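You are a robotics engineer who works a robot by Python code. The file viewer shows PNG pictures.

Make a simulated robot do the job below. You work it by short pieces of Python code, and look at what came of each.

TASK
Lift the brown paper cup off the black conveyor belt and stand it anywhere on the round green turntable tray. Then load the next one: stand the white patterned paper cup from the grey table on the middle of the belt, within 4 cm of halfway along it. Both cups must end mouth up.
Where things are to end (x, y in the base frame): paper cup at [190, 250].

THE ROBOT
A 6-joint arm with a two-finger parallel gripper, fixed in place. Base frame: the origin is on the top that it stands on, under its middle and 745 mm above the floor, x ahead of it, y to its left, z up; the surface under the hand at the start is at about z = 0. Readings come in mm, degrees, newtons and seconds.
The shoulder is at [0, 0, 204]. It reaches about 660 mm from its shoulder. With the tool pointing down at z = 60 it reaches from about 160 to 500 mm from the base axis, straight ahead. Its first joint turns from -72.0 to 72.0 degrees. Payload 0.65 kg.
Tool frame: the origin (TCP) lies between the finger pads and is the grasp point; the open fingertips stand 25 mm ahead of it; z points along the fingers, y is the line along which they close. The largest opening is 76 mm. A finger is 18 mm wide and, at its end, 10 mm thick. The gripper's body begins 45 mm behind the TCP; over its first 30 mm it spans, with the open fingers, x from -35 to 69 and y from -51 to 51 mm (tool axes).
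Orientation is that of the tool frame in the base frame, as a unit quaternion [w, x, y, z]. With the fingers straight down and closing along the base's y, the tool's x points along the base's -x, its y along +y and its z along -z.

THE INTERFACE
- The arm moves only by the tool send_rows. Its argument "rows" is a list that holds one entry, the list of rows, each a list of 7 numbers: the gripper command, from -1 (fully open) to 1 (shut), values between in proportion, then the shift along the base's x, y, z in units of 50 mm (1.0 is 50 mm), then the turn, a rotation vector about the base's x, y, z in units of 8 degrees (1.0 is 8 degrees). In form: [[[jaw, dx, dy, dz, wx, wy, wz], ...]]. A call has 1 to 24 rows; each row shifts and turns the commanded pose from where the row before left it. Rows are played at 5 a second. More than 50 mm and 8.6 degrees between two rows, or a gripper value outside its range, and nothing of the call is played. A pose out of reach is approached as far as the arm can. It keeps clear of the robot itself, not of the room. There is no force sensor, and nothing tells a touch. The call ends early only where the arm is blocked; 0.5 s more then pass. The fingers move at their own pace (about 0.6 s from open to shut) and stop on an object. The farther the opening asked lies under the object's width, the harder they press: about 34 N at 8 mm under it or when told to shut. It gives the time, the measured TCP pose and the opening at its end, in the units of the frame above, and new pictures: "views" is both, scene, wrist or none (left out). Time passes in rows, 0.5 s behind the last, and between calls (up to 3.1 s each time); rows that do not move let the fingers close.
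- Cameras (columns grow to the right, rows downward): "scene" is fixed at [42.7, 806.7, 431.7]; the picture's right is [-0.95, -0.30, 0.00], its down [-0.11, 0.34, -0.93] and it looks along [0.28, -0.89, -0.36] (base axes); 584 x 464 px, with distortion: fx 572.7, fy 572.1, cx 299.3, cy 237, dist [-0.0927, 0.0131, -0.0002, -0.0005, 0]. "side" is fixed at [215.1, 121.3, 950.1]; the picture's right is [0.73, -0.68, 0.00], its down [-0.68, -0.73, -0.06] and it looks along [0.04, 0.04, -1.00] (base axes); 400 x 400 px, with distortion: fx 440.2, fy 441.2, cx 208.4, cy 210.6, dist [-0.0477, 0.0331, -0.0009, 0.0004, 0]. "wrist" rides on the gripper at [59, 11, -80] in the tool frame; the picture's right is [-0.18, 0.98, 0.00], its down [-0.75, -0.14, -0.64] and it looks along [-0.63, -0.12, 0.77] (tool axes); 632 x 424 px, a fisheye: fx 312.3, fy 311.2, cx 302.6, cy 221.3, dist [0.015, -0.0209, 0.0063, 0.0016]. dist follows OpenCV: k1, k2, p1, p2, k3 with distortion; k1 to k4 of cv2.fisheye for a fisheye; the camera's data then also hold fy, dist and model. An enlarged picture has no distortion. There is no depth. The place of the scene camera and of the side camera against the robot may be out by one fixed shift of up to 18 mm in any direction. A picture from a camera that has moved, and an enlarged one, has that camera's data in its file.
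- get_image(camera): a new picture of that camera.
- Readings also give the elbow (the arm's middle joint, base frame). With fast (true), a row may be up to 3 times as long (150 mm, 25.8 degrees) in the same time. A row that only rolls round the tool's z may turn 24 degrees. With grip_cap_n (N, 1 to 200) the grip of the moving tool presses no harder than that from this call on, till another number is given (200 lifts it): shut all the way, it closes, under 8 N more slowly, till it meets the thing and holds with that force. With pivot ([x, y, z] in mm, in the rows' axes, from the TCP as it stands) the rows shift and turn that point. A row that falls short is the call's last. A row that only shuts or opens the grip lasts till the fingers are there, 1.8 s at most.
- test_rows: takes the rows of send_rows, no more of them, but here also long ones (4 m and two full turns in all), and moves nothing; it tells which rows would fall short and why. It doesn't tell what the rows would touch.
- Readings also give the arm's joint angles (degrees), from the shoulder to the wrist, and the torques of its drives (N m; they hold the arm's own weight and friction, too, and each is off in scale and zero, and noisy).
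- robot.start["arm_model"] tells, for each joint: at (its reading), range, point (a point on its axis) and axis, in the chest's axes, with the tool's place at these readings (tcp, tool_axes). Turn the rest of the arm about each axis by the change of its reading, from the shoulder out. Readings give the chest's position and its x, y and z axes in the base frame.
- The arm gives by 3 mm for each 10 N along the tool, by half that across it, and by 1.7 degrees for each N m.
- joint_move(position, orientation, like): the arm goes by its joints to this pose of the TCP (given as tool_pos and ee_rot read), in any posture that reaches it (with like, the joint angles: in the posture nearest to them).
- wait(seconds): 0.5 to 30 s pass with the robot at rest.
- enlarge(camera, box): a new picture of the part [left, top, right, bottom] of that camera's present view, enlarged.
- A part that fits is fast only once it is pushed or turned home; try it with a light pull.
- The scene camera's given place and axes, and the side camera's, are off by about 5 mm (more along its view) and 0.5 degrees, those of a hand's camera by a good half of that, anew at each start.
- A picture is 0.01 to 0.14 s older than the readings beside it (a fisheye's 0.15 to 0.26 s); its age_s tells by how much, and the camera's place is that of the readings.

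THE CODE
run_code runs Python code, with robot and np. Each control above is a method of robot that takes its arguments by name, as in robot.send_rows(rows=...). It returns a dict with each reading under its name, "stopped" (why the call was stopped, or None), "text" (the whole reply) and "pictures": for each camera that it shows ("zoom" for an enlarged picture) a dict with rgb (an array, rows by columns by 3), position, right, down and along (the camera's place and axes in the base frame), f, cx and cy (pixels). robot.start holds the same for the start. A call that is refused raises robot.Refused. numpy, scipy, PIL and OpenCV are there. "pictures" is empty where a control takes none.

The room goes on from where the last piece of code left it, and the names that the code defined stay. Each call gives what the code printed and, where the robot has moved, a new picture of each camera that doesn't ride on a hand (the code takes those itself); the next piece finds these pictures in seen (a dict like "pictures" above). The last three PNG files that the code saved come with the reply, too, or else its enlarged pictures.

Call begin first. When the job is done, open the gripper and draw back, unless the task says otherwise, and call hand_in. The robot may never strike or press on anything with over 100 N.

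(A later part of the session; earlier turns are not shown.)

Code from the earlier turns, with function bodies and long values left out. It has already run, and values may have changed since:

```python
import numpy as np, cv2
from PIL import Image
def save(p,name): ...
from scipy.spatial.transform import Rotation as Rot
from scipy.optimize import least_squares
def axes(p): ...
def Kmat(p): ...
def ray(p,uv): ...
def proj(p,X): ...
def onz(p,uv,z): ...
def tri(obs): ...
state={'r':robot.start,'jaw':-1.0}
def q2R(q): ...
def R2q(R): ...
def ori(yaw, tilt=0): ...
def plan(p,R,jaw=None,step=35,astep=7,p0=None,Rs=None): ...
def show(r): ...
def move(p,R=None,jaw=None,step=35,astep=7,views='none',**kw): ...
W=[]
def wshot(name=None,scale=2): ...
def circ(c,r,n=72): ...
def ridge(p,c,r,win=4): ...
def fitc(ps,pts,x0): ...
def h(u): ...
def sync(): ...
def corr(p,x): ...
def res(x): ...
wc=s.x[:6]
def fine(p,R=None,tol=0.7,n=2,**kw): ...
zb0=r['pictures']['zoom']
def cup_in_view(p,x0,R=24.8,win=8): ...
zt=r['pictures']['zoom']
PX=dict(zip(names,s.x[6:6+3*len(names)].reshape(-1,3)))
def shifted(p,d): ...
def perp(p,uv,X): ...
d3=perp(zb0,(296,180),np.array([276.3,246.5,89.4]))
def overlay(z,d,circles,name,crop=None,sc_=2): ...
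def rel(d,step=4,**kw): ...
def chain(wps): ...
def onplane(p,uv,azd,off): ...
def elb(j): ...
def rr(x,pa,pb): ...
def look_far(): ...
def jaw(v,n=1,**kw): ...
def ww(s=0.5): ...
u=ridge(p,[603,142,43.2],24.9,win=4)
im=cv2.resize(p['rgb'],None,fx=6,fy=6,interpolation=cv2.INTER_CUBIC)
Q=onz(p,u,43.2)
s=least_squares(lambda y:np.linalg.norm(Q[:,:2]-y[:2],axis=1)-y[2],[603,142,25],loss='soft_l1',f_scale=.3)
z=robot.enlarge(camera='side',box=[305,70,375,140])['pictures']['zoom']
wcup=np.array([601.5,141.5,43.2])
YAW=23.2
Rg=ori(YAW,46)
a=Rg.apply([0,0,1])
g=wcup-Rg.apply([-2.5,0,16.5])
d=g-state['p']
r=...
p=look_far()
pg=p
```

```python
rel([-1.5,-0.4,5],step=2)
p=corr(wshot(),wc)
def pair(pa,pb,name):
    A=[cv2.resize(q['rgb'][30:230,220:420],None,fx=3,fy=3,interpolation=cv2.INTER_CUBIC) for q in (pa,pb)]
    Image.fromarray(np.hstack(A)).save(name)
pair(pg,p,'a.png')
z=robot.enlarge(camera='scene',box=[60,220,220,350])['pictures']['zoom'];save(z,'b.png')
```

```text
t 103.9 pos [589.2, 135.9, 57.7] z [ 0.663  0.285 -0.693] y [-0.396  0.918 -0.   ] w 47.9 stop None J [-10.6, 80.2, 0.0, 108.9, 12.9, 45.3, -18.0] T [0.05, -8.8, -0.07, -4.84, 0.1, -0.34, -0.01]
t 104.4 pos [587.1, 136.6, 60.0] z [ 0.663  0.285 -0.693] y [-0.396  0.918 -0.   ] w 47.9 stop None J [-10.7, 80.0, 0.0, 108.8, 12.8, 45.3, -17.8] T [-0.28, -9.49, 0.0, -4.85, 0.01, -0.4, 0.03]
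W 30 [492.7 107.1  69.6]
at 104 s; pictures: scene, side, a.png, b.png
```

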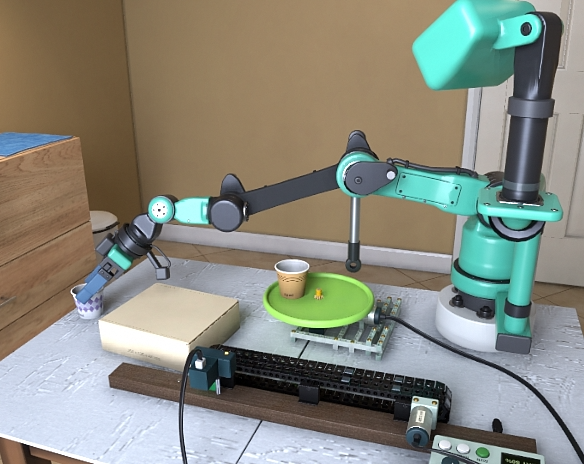

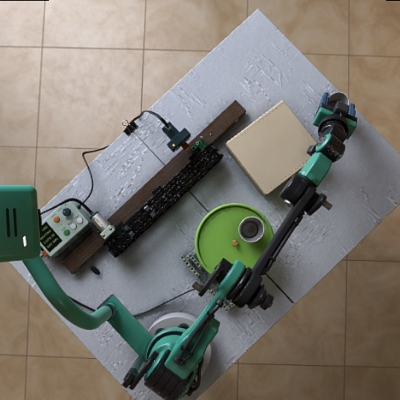

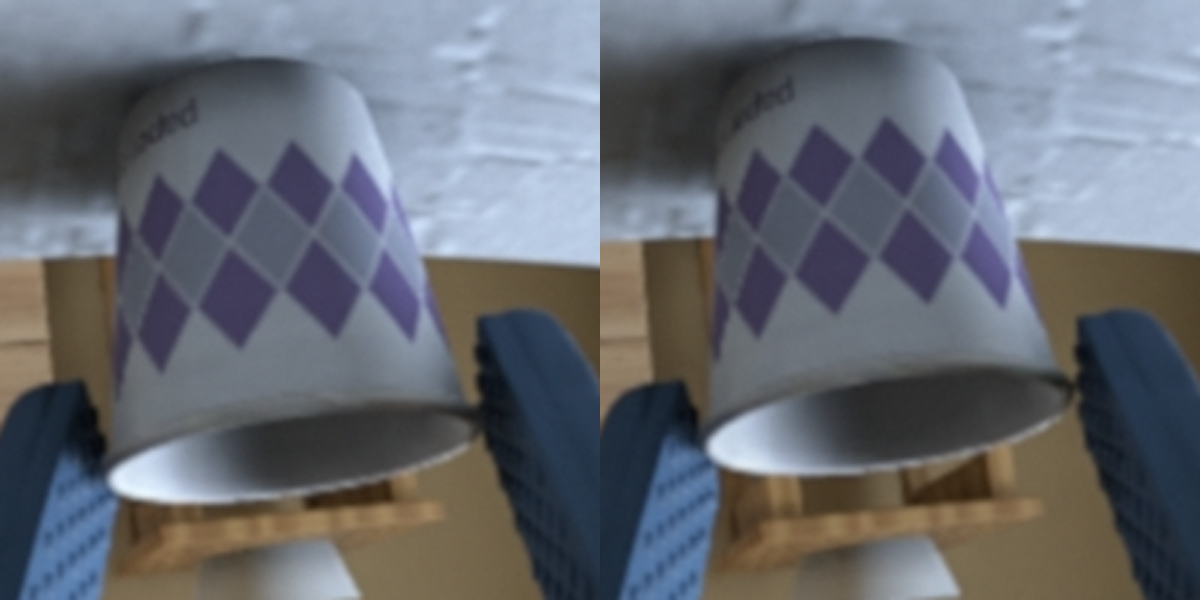

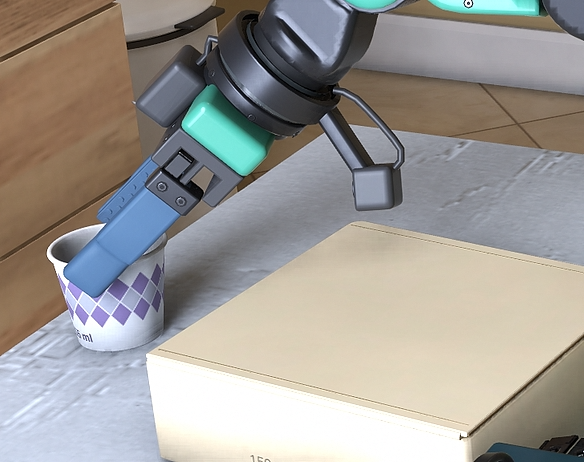

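```python
jaw(-0.62,2); ww()
rel([1.5,0.4,-5],step=2)
p=corr(wshot(),wc); print(q2R(state['r']['ee_rot']).inv().apply(wcup-state['r']['tool_pos']))
zw=robot.enlarge(camera='wrist',box=[220,30,420,230])['pictures']['zoom'];save(zw,'a.png'); print({k:v for k,v in zw.items() if k!='rgb'})
z=robot.enlarge(camera='scene',box=[55,255,135,330])['pictures']['zoom'];save(z,'b.png')
z=robot.enlarge(camera='side',box=[305,70,375,140])['pictures']['zoom'];save(z,'c.png')
```

```text
jaw -0.62 t 105.1 w 61.1
wait t 105.6 w 61.1
t 106.5 pos [589.1, 137.3, 54.6] z [ 0.663  0.285 -0.693] y [-0.396  0.918 -0.   ] w 61.1 stop None J [-10.7, 82.3, 0.0, 108.0, 12.8, 45.3, -17.8] T [-0.09, -9.28, -0.12, -4.76, 0.07, -0.4, 0.01]
t 107.0 pos [589.0, 137.2, 54.6] z [ 0.663  0.285 -0.693] y [-0.396  0.918 -0.   ] w 61.1 stop None J [-10.7, 82.3, 0.0, 108.1, 12.8, 45.3, -17.8] T [0.04, -9.41, 0.02, -4.72, 0.1, -0.37, -0.02]
W 31 [494.4 107.1  65.1]
[-0.90668137 -0.99316464 17.40377984]
{'position': array([494.4, 107.1,  65.1]), 'right': array([-0.2693,  0.9536,  0.1346]), 'down': array([ 0.1114, -0.1081,  0.9879]), 'along': array([ 0.9566,  0.281 , -0.0771]), 'f': 815.3, 'cx': 256.8, 'cy': 607.8, 'age_s': 0.181}
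at 107 s; pictures: scene, side, a.png, b.png, c.png
```

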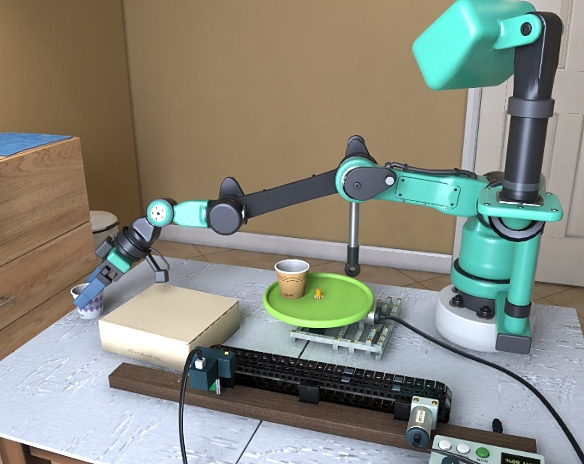

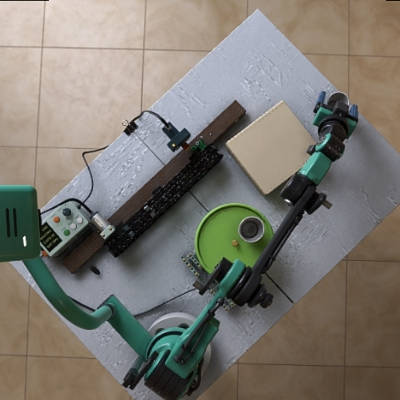

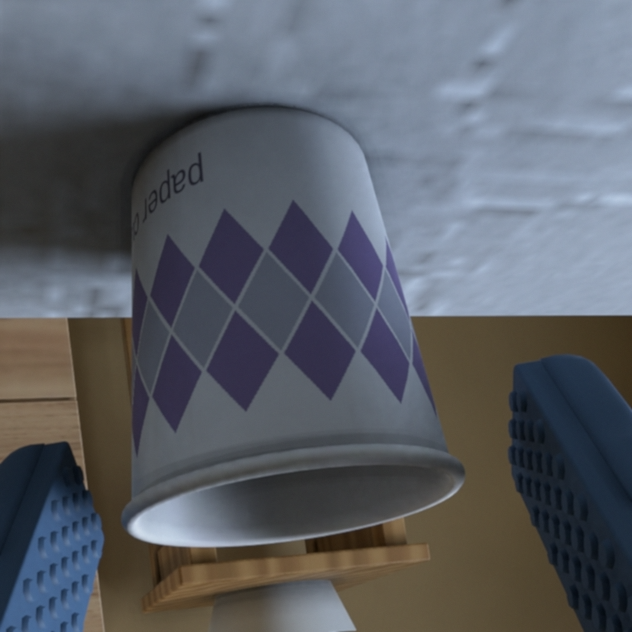

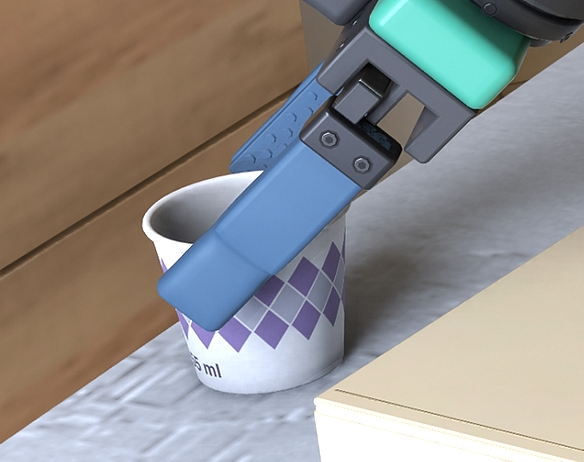

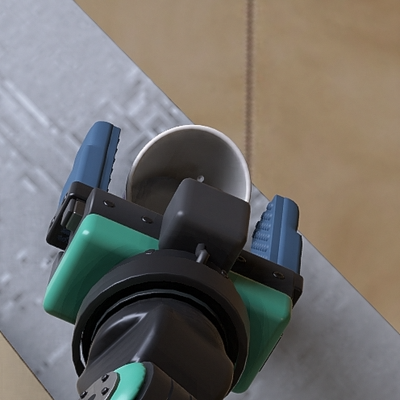

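```python
jaw(-0.155,2,grip_cap_n=2.5); 
for i in range(5): r=ww()
t0=r['clock']; w0_=r['gripper_width']
print('asked',(1+0.155)*38)
r=robot.send_rows(rows=[[[-0.155,0,0,0.002,0,0,0]]]); print('dt',round(r['clock']-t0,2),r['gripper_width'])
for i in range(3): r=ww()
show(r); grip2=r
pg=corr(wshot(),wc)
zw=robot.enlarge(camera='wrist',box=[220,30,420,230])['pictures']['zoom'];save(zw,'a.png'); zw_g=zw
```

```text
jaw -0.155 t 110.0 w 44.4
wait t 110.5 w 44.4
wait t 111.0 w 44.4
wait t 111.5 w 44.4
wait t 112.1 w 44.4
wait t 112.6 w 44.4
asked 43.89
dt 0.2 44.4
wait t 113.3 w 44.4
wait t 113.8 w 44.4
wait t 114.3 w 44.4
t 114.3 pos [589.0, 137.2, 54.8] z [ 0.663  0.285 -0.693] y [-0.396  0.918 -0.   ] w 44.4 stop None J [-10.7, 82.2, 0.0, 108.1, 12.8, 45.3, -17.8] T [0.02, -9.29, -0.07, -4.71, 0.11, -0.38, -0.02]
W 32 [494.4 107.1  65.2]
at 114 s; pictures: scene, side, a.png
```

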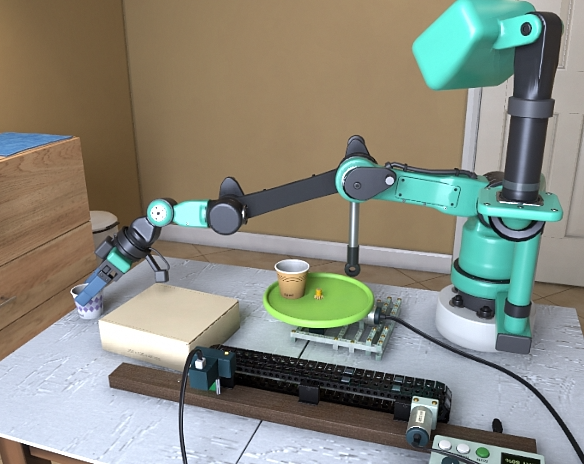

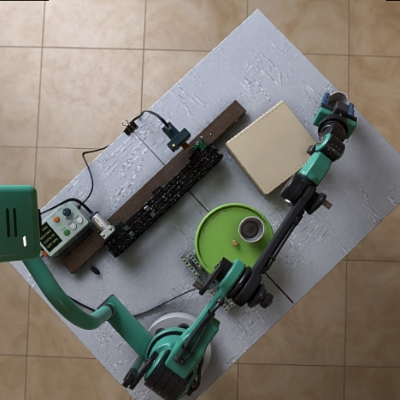

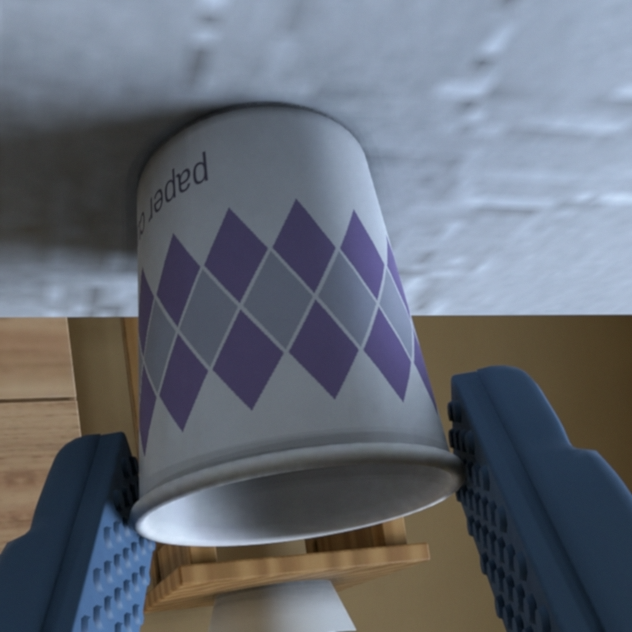

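```python
rel([-1.5,-0.4,6],step=2)
zw=robot.enlarge(camera='wrist',box=[220,30,420,230])['pictures']['zoom']
Image.fromarray(np.hstack([zw_g['rgb'],zw['rgb']])).save('a.png')
z=robot.enlarge(camera='scene',box=[55,255,135,330])['pictures']['zoom'];save(z,'b.png')
```

```text
t 115.4 pos [587.6, 138.1, 58.9] z [ 0.663  0.285 -0.693] y [-0.396  0.918 -0.   ] w 44.4 stop None J [-10.7, 79.7, 0.0, 109.0, 12.8, 45.3, -17.8] T [-0.23, -9.26, -0.1, -4.7, 0.06, -0.4, 0.01]
t 115.9 pos [587.6, 138.1, 58.9] z [ 0.663  0.285 -0.693] y [-0.396  0.918 -0.   ] w 44.4 stop None J [-10.7, 79.7, 0.0, 108.9, 12.8, 45.3, -17.8] T [0.07, -9.21, -0.05, -4.73, 0.12, -0.38, -0.02]
at 116 s; pictures: scene, side, a.png, b.png
```

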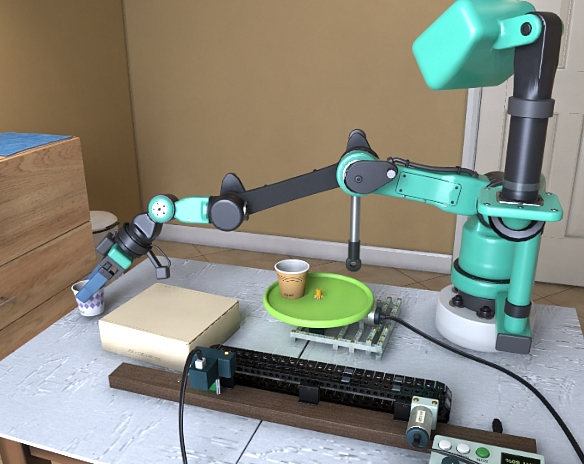

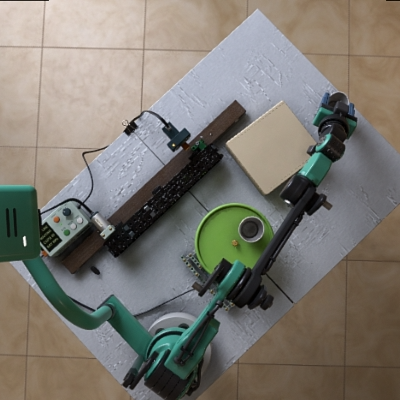

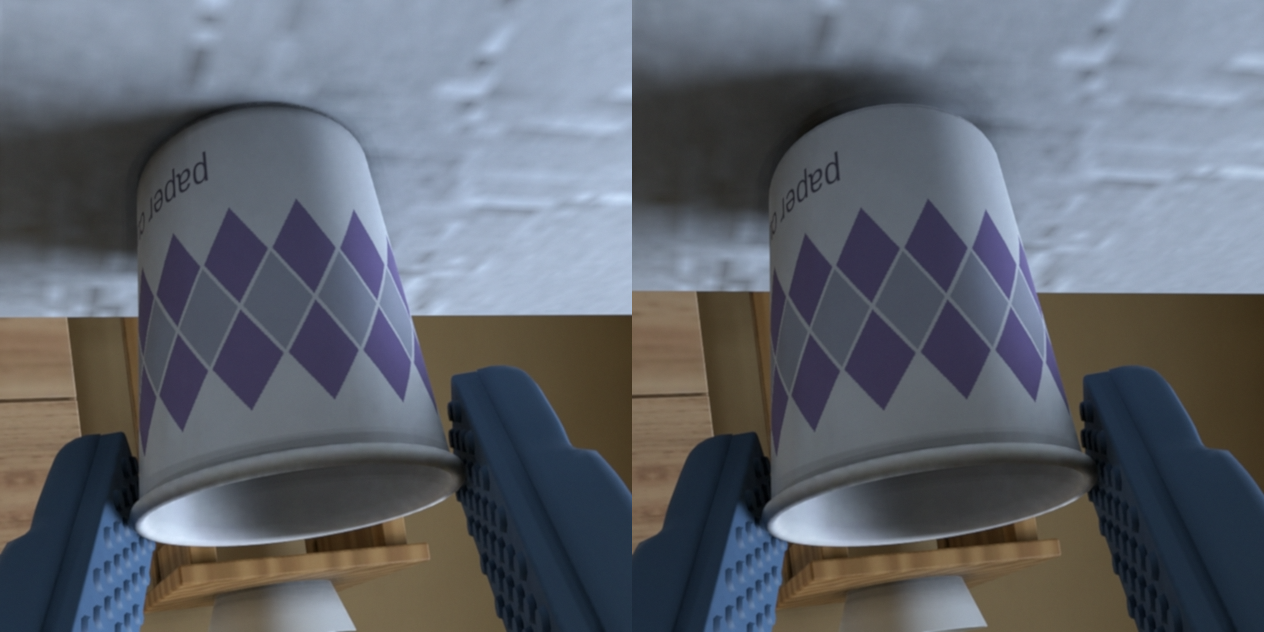

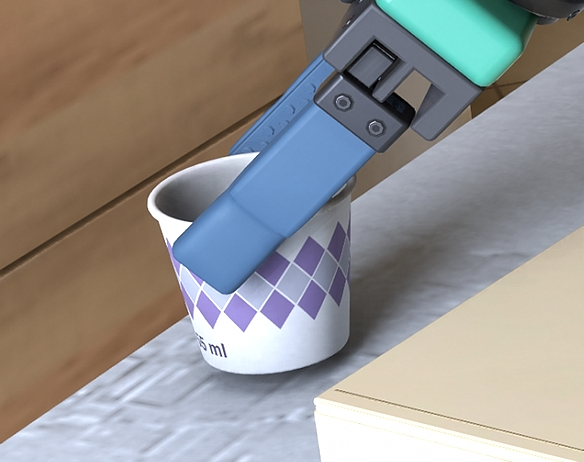

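```python
def slip():
    z=robot.enlarge(camera='wrist',box=[220,30,420,230])['pictures']['zoom']
    def f(im):
        im=im.astype(np.float32); return (im[...,2]-im[...,1])/(im.sum(2)+30)
    T=f(zw_g['rgb'])[210:420,170:400]; m=cv2.matchTemplate(f(z['rgb']),T,cv2.TM_CCOEFF_NORMED); _,v,_,l=cv2.minMaxLoc(m)
    print('slip px',l[0]-170,l[1]-210,round(v,2)); return z
ww(4); slip()
sync(); move(state['p']+[-12,-3,25],step=6); slip()
move(state['p']+[-35,-9,55],step=12); ww(); z=slip()
Image.fromarray(np.hstack([zw_g['rgb'],z['rgb']])).save('a.png')
# belt geometry
for i,pts in ((2,[(268,222),(300,295),(1008,105),(1005,195)]),(7,[(392,192),(432,296),(1208,140),(1200,225)]),(8,[(920,182),(925,327)]),(2,[(640,133),(648,222)])):
    print(i,onz(corr(W[i],wc),[h(u) for u in pts],45.7 if len(pts)==2 else 38).round(1).tolist())
```

```text
wait t 119.9 w 44.4
slip px 0 0 1.0
t 121.3 pos [574.9, 135.2, 84.7] z [ 0.663  0.285 -0.693] y [-0.396  0.918 -0.   ] w 44.4 stop None J [-10.6, 69.5, 0.0, 111.7, 12.8, 45.3, -17.9] T [0.08, -9.03, -0.09, -4.44, 0.13, -0.37, -0.02]
slip px 0 0 0.98
t 122.8 pos [540.3, 127.4, 141.6] z [ 0.663  0.285 -0.693] y [-0.396  0.918 -0.   ] w 44.4 stop None J [-10.4, 49.8, 0.0, 112.6, 13.1, 45.4, -18.2] T [-0.17, -8.15, -0.14, -4.59, 0.09, -0.38, -0.02]
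wait t 123.3 w 44.4
slip px 0 0 0.96
2 [[341.4, 228.6, 38.0], [341.1, 264.6, 38.0], [38.6, 226.4, 38.0], [37.1, 266.1, 38.0]]
7 [[344.9, 225.1, 38.0], [343.7, 263.3, 38.0], [40.9, 225.8, 38.0], [35.0, 263.5, 38.0]]
8 [[209.1, 227.0, 45.7], [205.0, 263.8, 45.7]]
2 [[188.0, 228.1, 45.7], [190.3, 262.2, 45.7]]
at 123 s; pictures: scene, side, a.png
```

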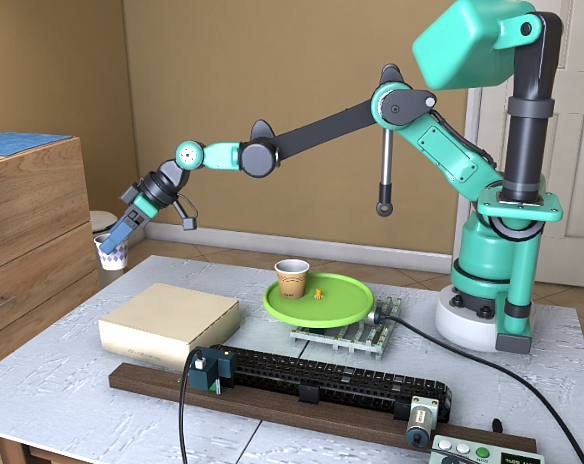

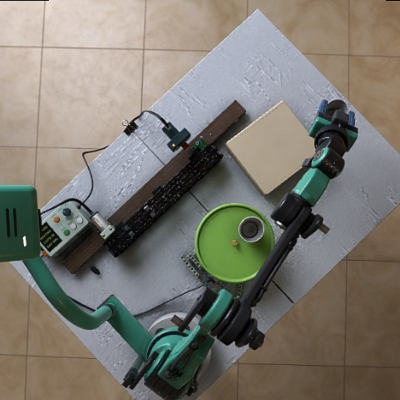

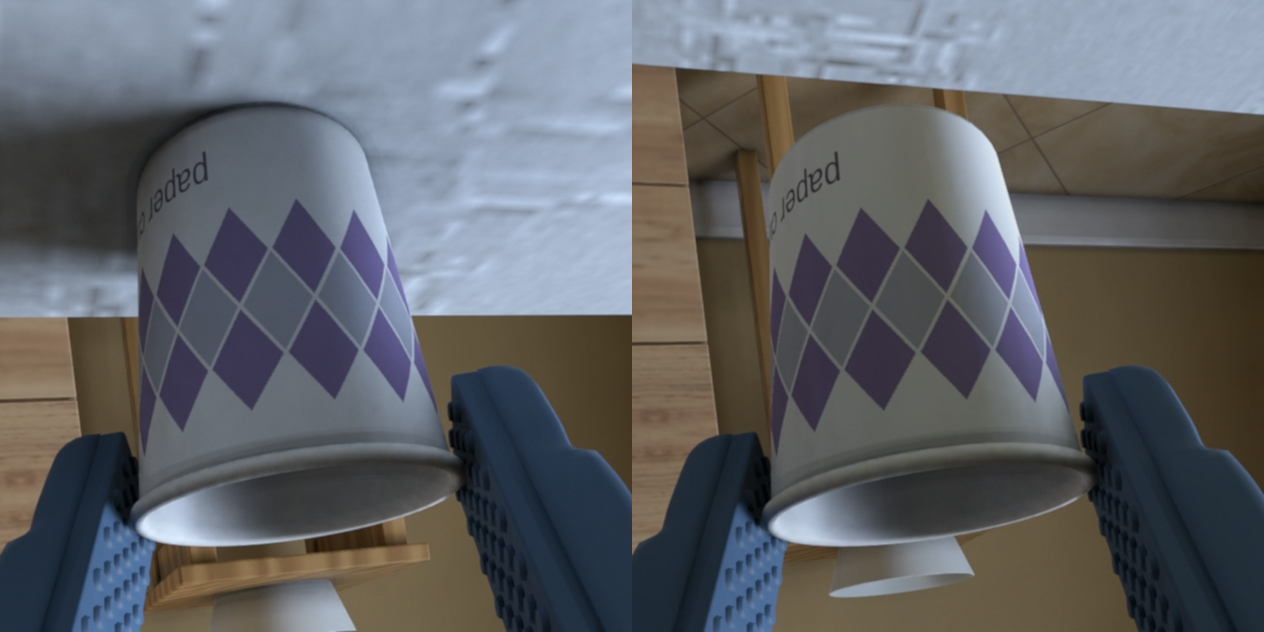

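```python
Rgr=q2R(grip2['ee_rot']); off=np.array([-0.9,-0.2,17.4])
def Ry(y): return Rot.from_euler('z',y-23.2,degrees=True)*Rgr
Rp=Ry(55); tgt=np.array([190.5,245.5,89.4]); gp=tgt-Rp.apply(off); print(gp)
wps=[([460,130,170],Ry(23.2)),([330,190,180],Ry(35)),([240,225,175],Ry(47)),(gp+[0,0,50],Rp)]
print(robot.test_rows(rows=[chain(wps+[(gp-[0,0,3],Rp),(gp+[0,0,80],Rp)])])['text'])
for p_,R_ in wps:
    move(p_,R_,step=15,astep=3); z=slip()
ww(); show(state['r'])
p=corr(wshot('a.png',2),wc)
z=robot.enlarge(camera='scene',box=[250,270,410,420])['pictures']['zoom'];save(z,'b.png')
```

```text
[182.79710078 234.81092658 100.80258976]
every row is in reach
t 124.9 pos [463.1, 131.3, 170.5] z [ 0.663  0.285 -0.693] y [-0.396  0.918 -0.   ] w 44.4 stop None J [-13.4, 26.1, 0.0, 119.4, 10.2, 44.7, -14.1] T [0.19, -6.53, -0.05, -4.64, 0.14, -0.32, -0.07]
slip px 0 0 0.95
t 127.3 pos [331.7, 189.9, 180.3] z [ 0.593  0.408 -0.694] y [-0.571  0.821 -0.005] w 44.4 stop None J [-27.8, -1.5, 0.0, 122.8, 7.0, 44.3, -10.2] T [0.56, -3.21, 0.0, -4.43, 0.15, -0.33, -0.06]
slip px 0 0 0.95
t 129.1 pos [241.3, 224.5, 175.2] z [ 0.493  0.525 -0.694] y [-0.73   0.684 -0.001] w 44.4 stop None J [-40.7, -17.6, 0.0, 121.4, 6.3, 44.3, -8.8] T [0.55, -1.87, -0.08, -4.52, 0.16, -0.36, -0.06]
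slip px 0 0 0.96
t 130.6 pos [184.2, 236.3, 153.2] z [ 0.413  0.589 -0.694] y [-0.82   0.572 -0.002] w 44.4 stop None J [-49.8, -24.2, 0.0, 125.8, 5.4, 44.3, -7.7] T [0.5, -1.35, 0.01, -4.06, 0.11, -0.45, -0.02]
slip px 0 0 0.98
wait t 131.1 w 44.4
t 131.1 pos [184.4, 236.3, 153.3] z [ 0.411  0.589 -0.696] y [-0.821  0.571 -0.002] w 44.4 stop None J [-49.7, -24.1, 0.0, 125.8, 5.6, 44.3, -7.8] T [0.1, -1.48, 0.02, -4.33, 0.05, -0.37, -0.01]
W 33 [119.4 160.5 165.1]
at 131 s; pictures: scene, side, a.png, b.png
```

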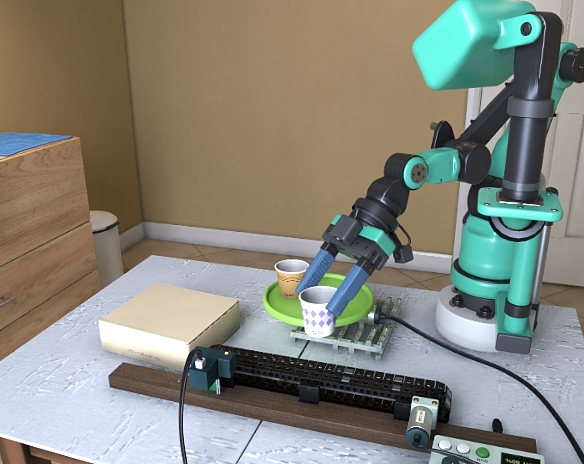

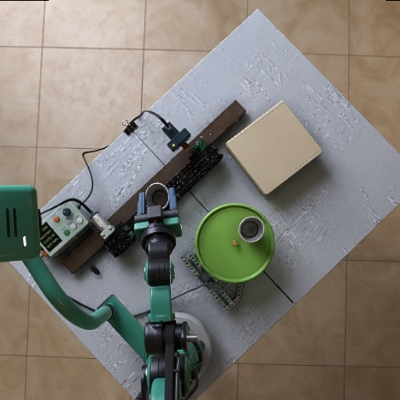

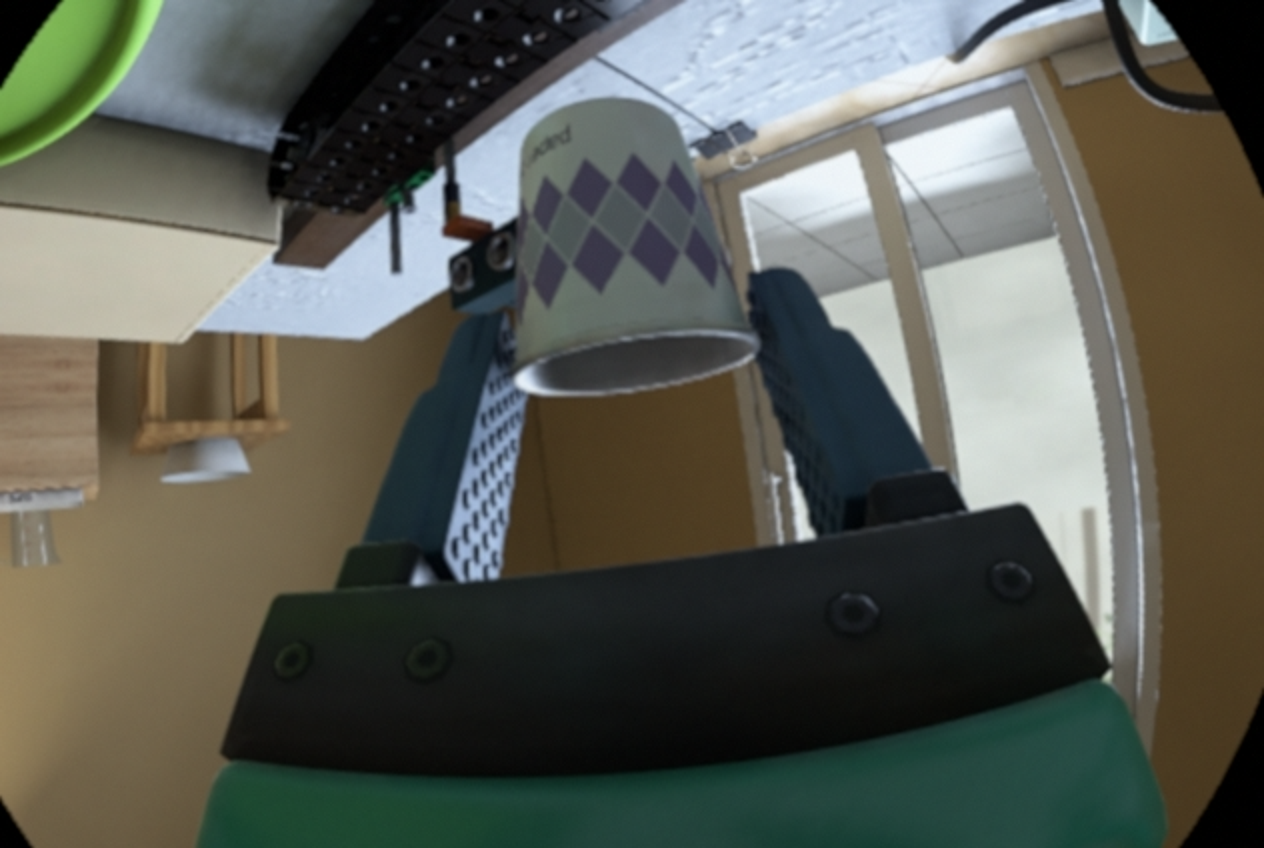

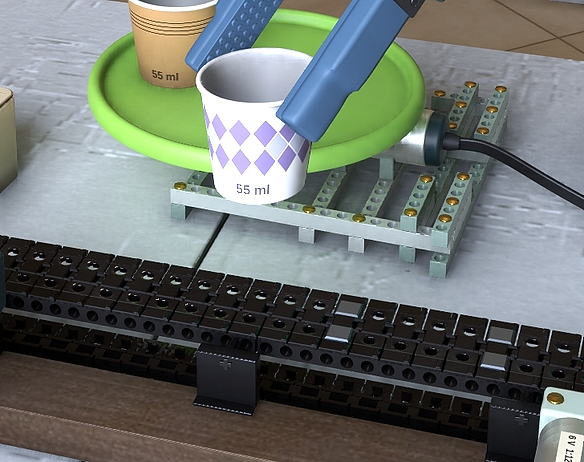

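```python
move(gp+[0,0,7],Rp,step=8); ww(); show(state['r']); z=slip()
def cupnow():
    r=state['r']; return np.array(r['tool_pos'])+q2R(r['ee_rot']).apply(off)
c=cupnow(); print('rim',c)
def look_belt():
    c=cupnow()
    zw=corr(robot.enlarge(camera='wrist',box=[200,0,440,240])['pictures']['zoom'],wc)
    overlay(zw,np.zeros(3),[([c[0],c[1],45.7],18.5),([c[0],c[1],c[2]-43.7],18.5)],'a.png',sc_=1)
    z=robot.enlarge(camera='scene',box=[270,310,370,410])['pictures']['zoom']
    overlay(z,d3,[([c[0],c[1],45.7],18.5),(c,24.8)],'b.png')
    z=robot.enlarge(camera='side',box=[120,165,200,245])['pictures']['zoom'];save(z,'c.png')
look_belt()
```

```text
t 132.8 pos [181.6, 235.5, 108.5] z [ 0.411  0.589 -0.696] y [-0.821  0.571 -0.002] w 44.4 stop None J [-50.2, -3.1, 0.0, 153.6, 5.1, 44.3, -7.2] T [0.39, -2.63, -0.07, -2.85, 0.13, -0.33, -0.04]
wait t 133.3 w 44.4
t 133.3 pos [181.6, 235.5, 108.5] z [ 0.411  0.589 -0.696] y [-0.821  0.571 -0.002] w 44.4 stop None J [-50.1, -3.1, 0.0, 153.6, 5.1, 44.3, -7.2] T [0.02, -2.32, -0.04, -3.11, 0.04, -0.39, -0.01]
slip px 0 0 0.97
rim [189.26913109 246.15054479  97.03874684]
at 133 s; pictures: scene, side, a.png, b.png, c.png
```

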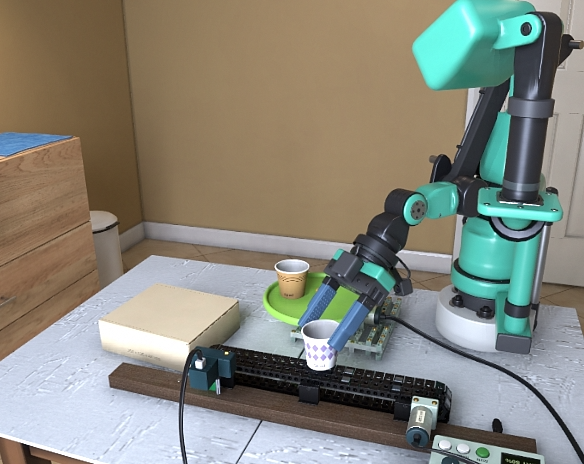

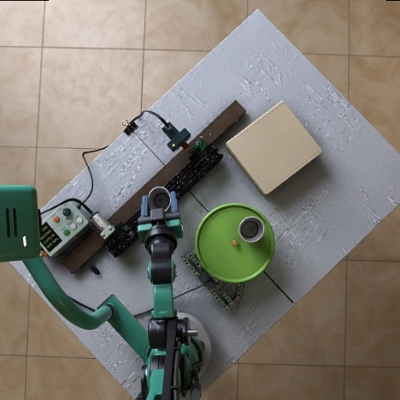

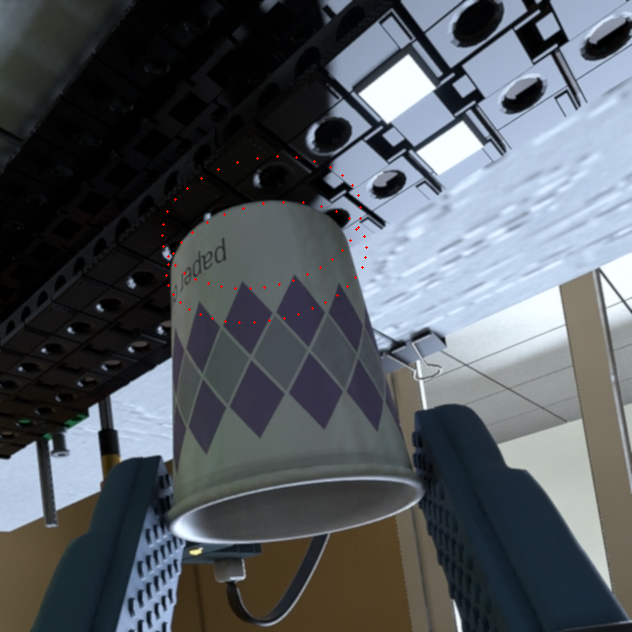

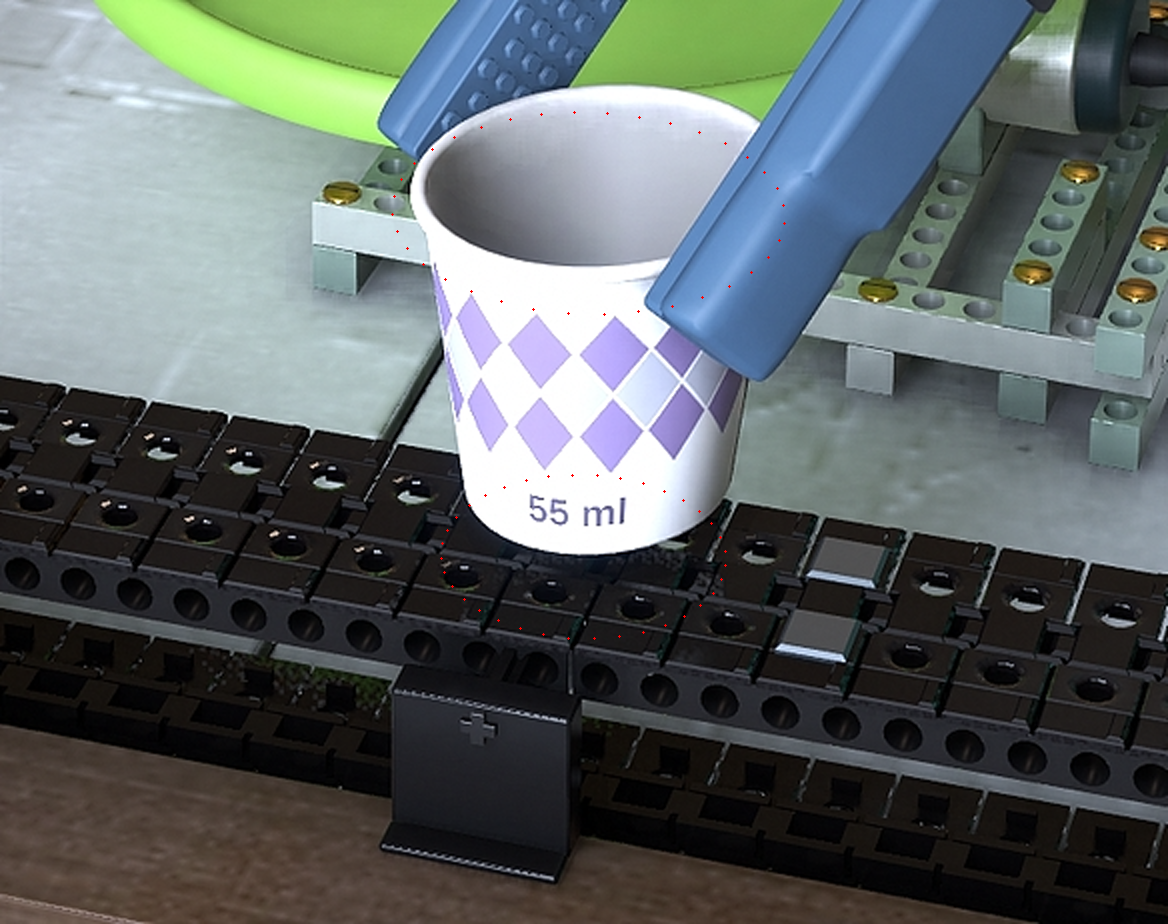

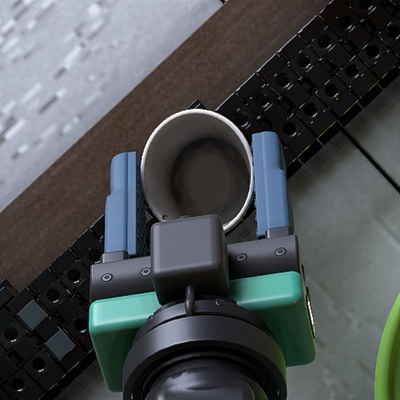

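```python
zw=corr(robot.enlarge(camera='wrist',box=[200,0,440,240])['pictures']['zoom'],wc)
zs=robot.enlarge(camera='scene',box=[270,310,370,410])['pictures']['zoom']
zd=robot.enlarge(camera='side',box=[120,165,200,245])['pictures']['zoom']
A1,A2=PX['A1'],PX['A2']
def align(z,u1,u2):
    d=(perp(z,u1,A1)+perp(z,u2,A2))/2; print('shift',d.round(1),(perp(z,u1,A1)-perp(z,u2,A2)).round(1)); return d
dw=align(zw,(398,88),(449,149)); ds=align(zs,h((852,556)),h((821,635))); dd=align(zd,(61,346),(32,315))
# joint solve: one fixed shift for the scene camera from several known points
A=np.zeros((3,3));b=np.zeros(3)
for z_,u,X in ((zs,h((852,556)),A1),(zs,h((821,635)),A2),(zt,(286,237),PX['pin']),(zb0,(203,280),PX['led'])):
    d=ray(z_,u);M=np.eye(3)-np.outer(d,d);A+=M;b+=M@(X-z_['position'])
print('scene shift',np.linalg.solve(A,b).round(1))
o=[(shifted(zw,dw),(297,510)),(shifted(zs,ds),h((600,182))),(shifted(zd,dd),(197,172))]
print(tri(o),tri(o[:2]),tri(o[1:]),tri([o[0],o[2]]))
print(cupnow())
```

```text
shift [ 0.3 -0.7 -0.7] [ 0.2 -0.3 -0.1]
shift [-4.6 -3.9  4.2] [-0.1  0.7 -0.9]
shift [52.9  7.1 -5.7] [-0.1  0.6 -0. ]
scene shift [-4.  -6.4  2.5]
(array([211.3, 246.8,  95.8]), [16.1, 23.0, 34.9]) (array([188.3, 242.8,  99. ]), [0.6, 0.6]) (array([219. , 237.3,  92.2]), [27.9, 27.9]) (array([228.4, 259.1,  88.8]), [22.4, 22.4])
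[189.26913109 246.15054479  97.03874684]
at 133 s; pictures: 295_zoom.png, 296_zoom.png, 297_zoom.png
```

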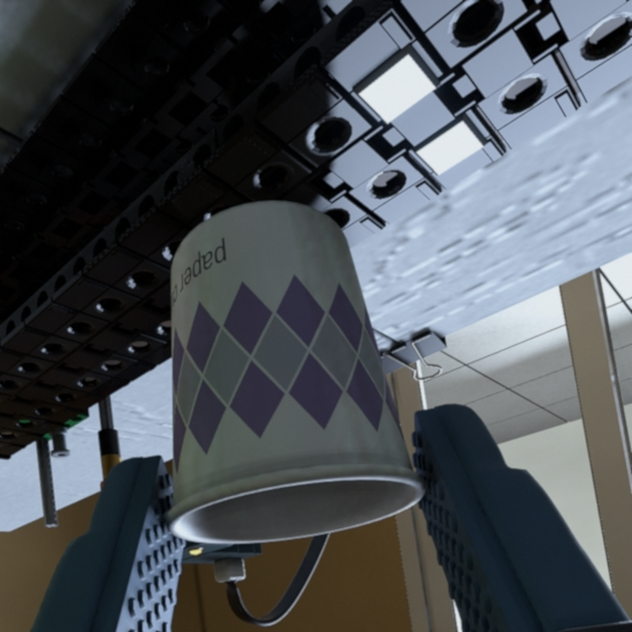

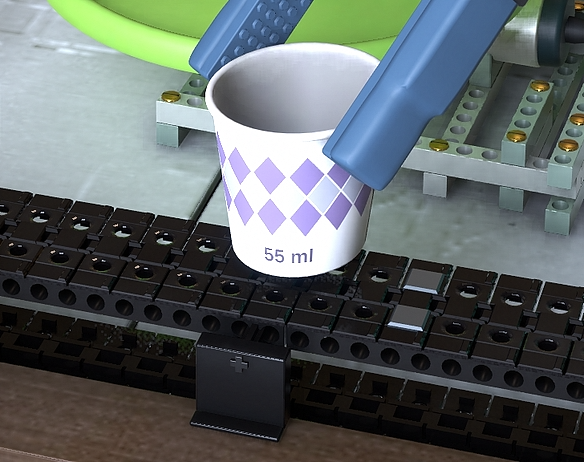

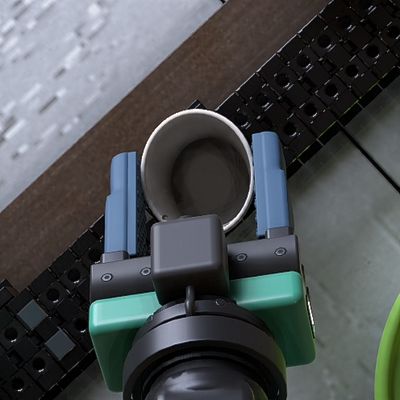

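```python
dd=(perp(zd,(61,346),PX['B1'])+perp(zd,(32,315),PX['B2']))/2; print(dd)
o=[(shifted(zw,dw),(297,510)),(shifted(zs,ds),h((600,182))),(shifted(zd,dd),(197,172))]
print(tri(o),tri(o[1:]),tri([o[0],o[2]]))
X=tri(o)[0]; r=state['r']; off=q2R(r['ee_rot']).inv().apply(X-np.array(r['tool_pos'])); print('off',off)
d=np.array([190.5,245.2,89.4+3.5])-X; print(d)
rel(d,step=2); print(cupnow()); slip(); look_belt()
```

```text
[-5.52848219  6.19505276  1.49247033]
(array([188. , 243.2,  99.1]), [0.6, 0.8, 0.7]) (array([187.9, 243.6, 100. ]), [0.5, 0.5]) (array([187.8, 243.4,  98.6]), [0.4, 0.4])
off [-0.18954935 -0.84516251 13.70619464]
[ 2.5  2.  -6.2]
t 134.3 pos [186.1, 236.2, 100.4] z [ 0.41   0.591 -0.695] y [-0.822  0.569 -0.   ] w 44.4 stop None J [-49.8, 2.9, 0.0, 158.9, 5.5, 44.3, -7.8] T [0.11, -2.76, 0.01, -2.85, 0.04, -0.38, 0.0]
t 134.8 pos [186.1, 236.2, 100.4] z [ 0.411  0.589 -0.696] y [-0.821  0.571 -0.002] w 44.4 stop None J [-49.8, 2.8, 0.0, 158.8, 5.5, 44.3, -7.8] T [-0.05, -2.61, -0.03, -2.91, 0.04, -0.38, -0.02]
[192.5 243.9  91. ]
slip px 0 0 0.97
at 135 s; pictures: scene, side, a.png, b.png, c.png
```

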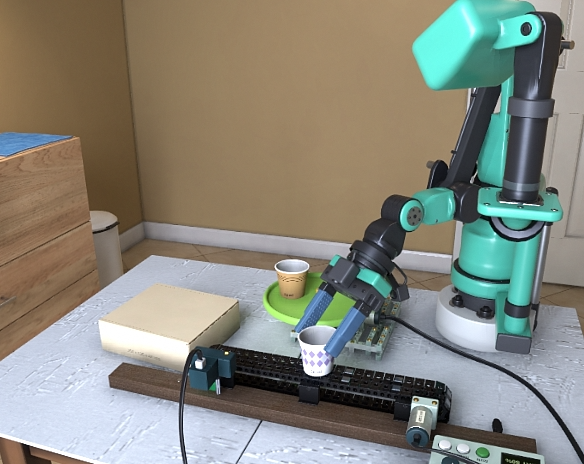

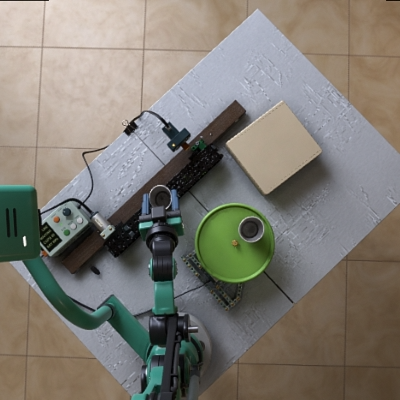

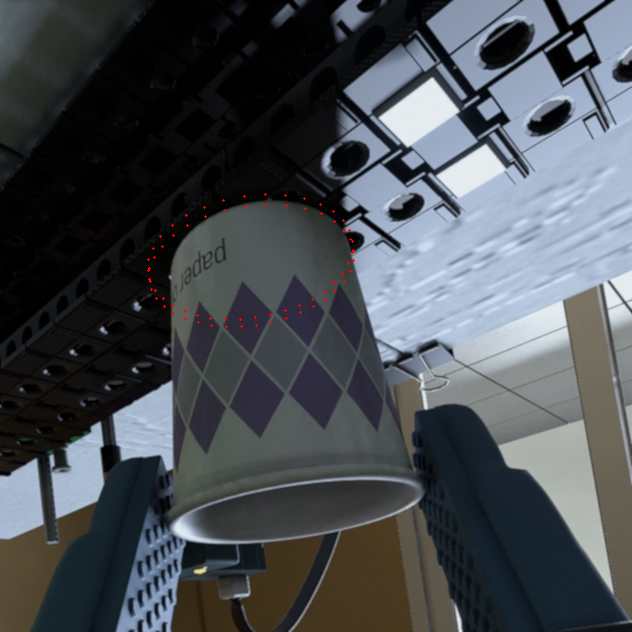

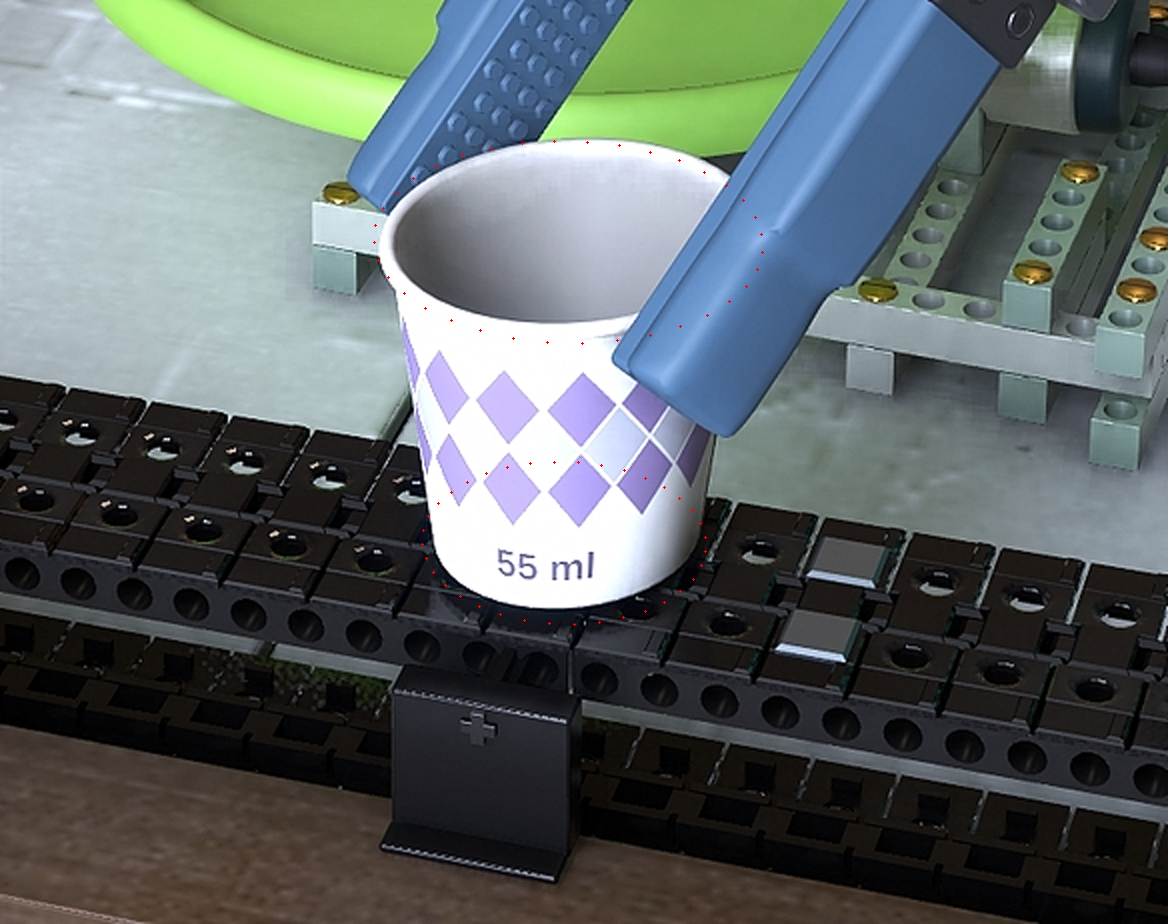

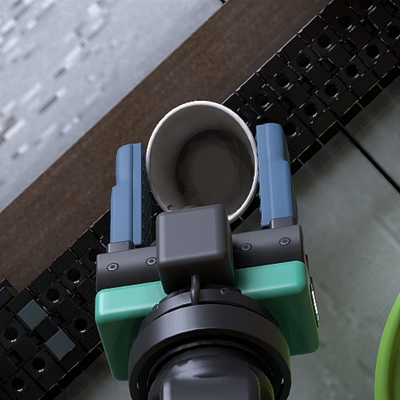

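```python
rel([0,1.2,-2.6],step=1); print(cupnow()); slip(); look_belt()
```

```text
t 135.5 pos [186.6, 237.8, 100.7] z [ 0.413  0.589 -0.694] y [-0.82   0.572 -0.002] w 44.4 stop None J [-49.9, 4.3, 0.0, 160.0, 5.4, 44.3, -7.6] T [0.36, -2.55, -0.03, -2.6, 0.14, -0.37, -0.06]
t 136.0 pos [186.6, 237.8, 100.7] z [ 0.412  0.588 -0.696] y [-0.82   0.573 -0.001] w 44.4 stop None J [-49.9, 4.3, 0.0, 160.0, 5.4, 44.3, -7.6] T [0.02, -2.63, -0.05, -2.67, 0.03, -0.39, -0.01]
[193.00922893 245.48720845  91.29581951]
slip px 0 0 0.97
at 136 s; pictures: scene, side, a.png, b.png, c.png
```

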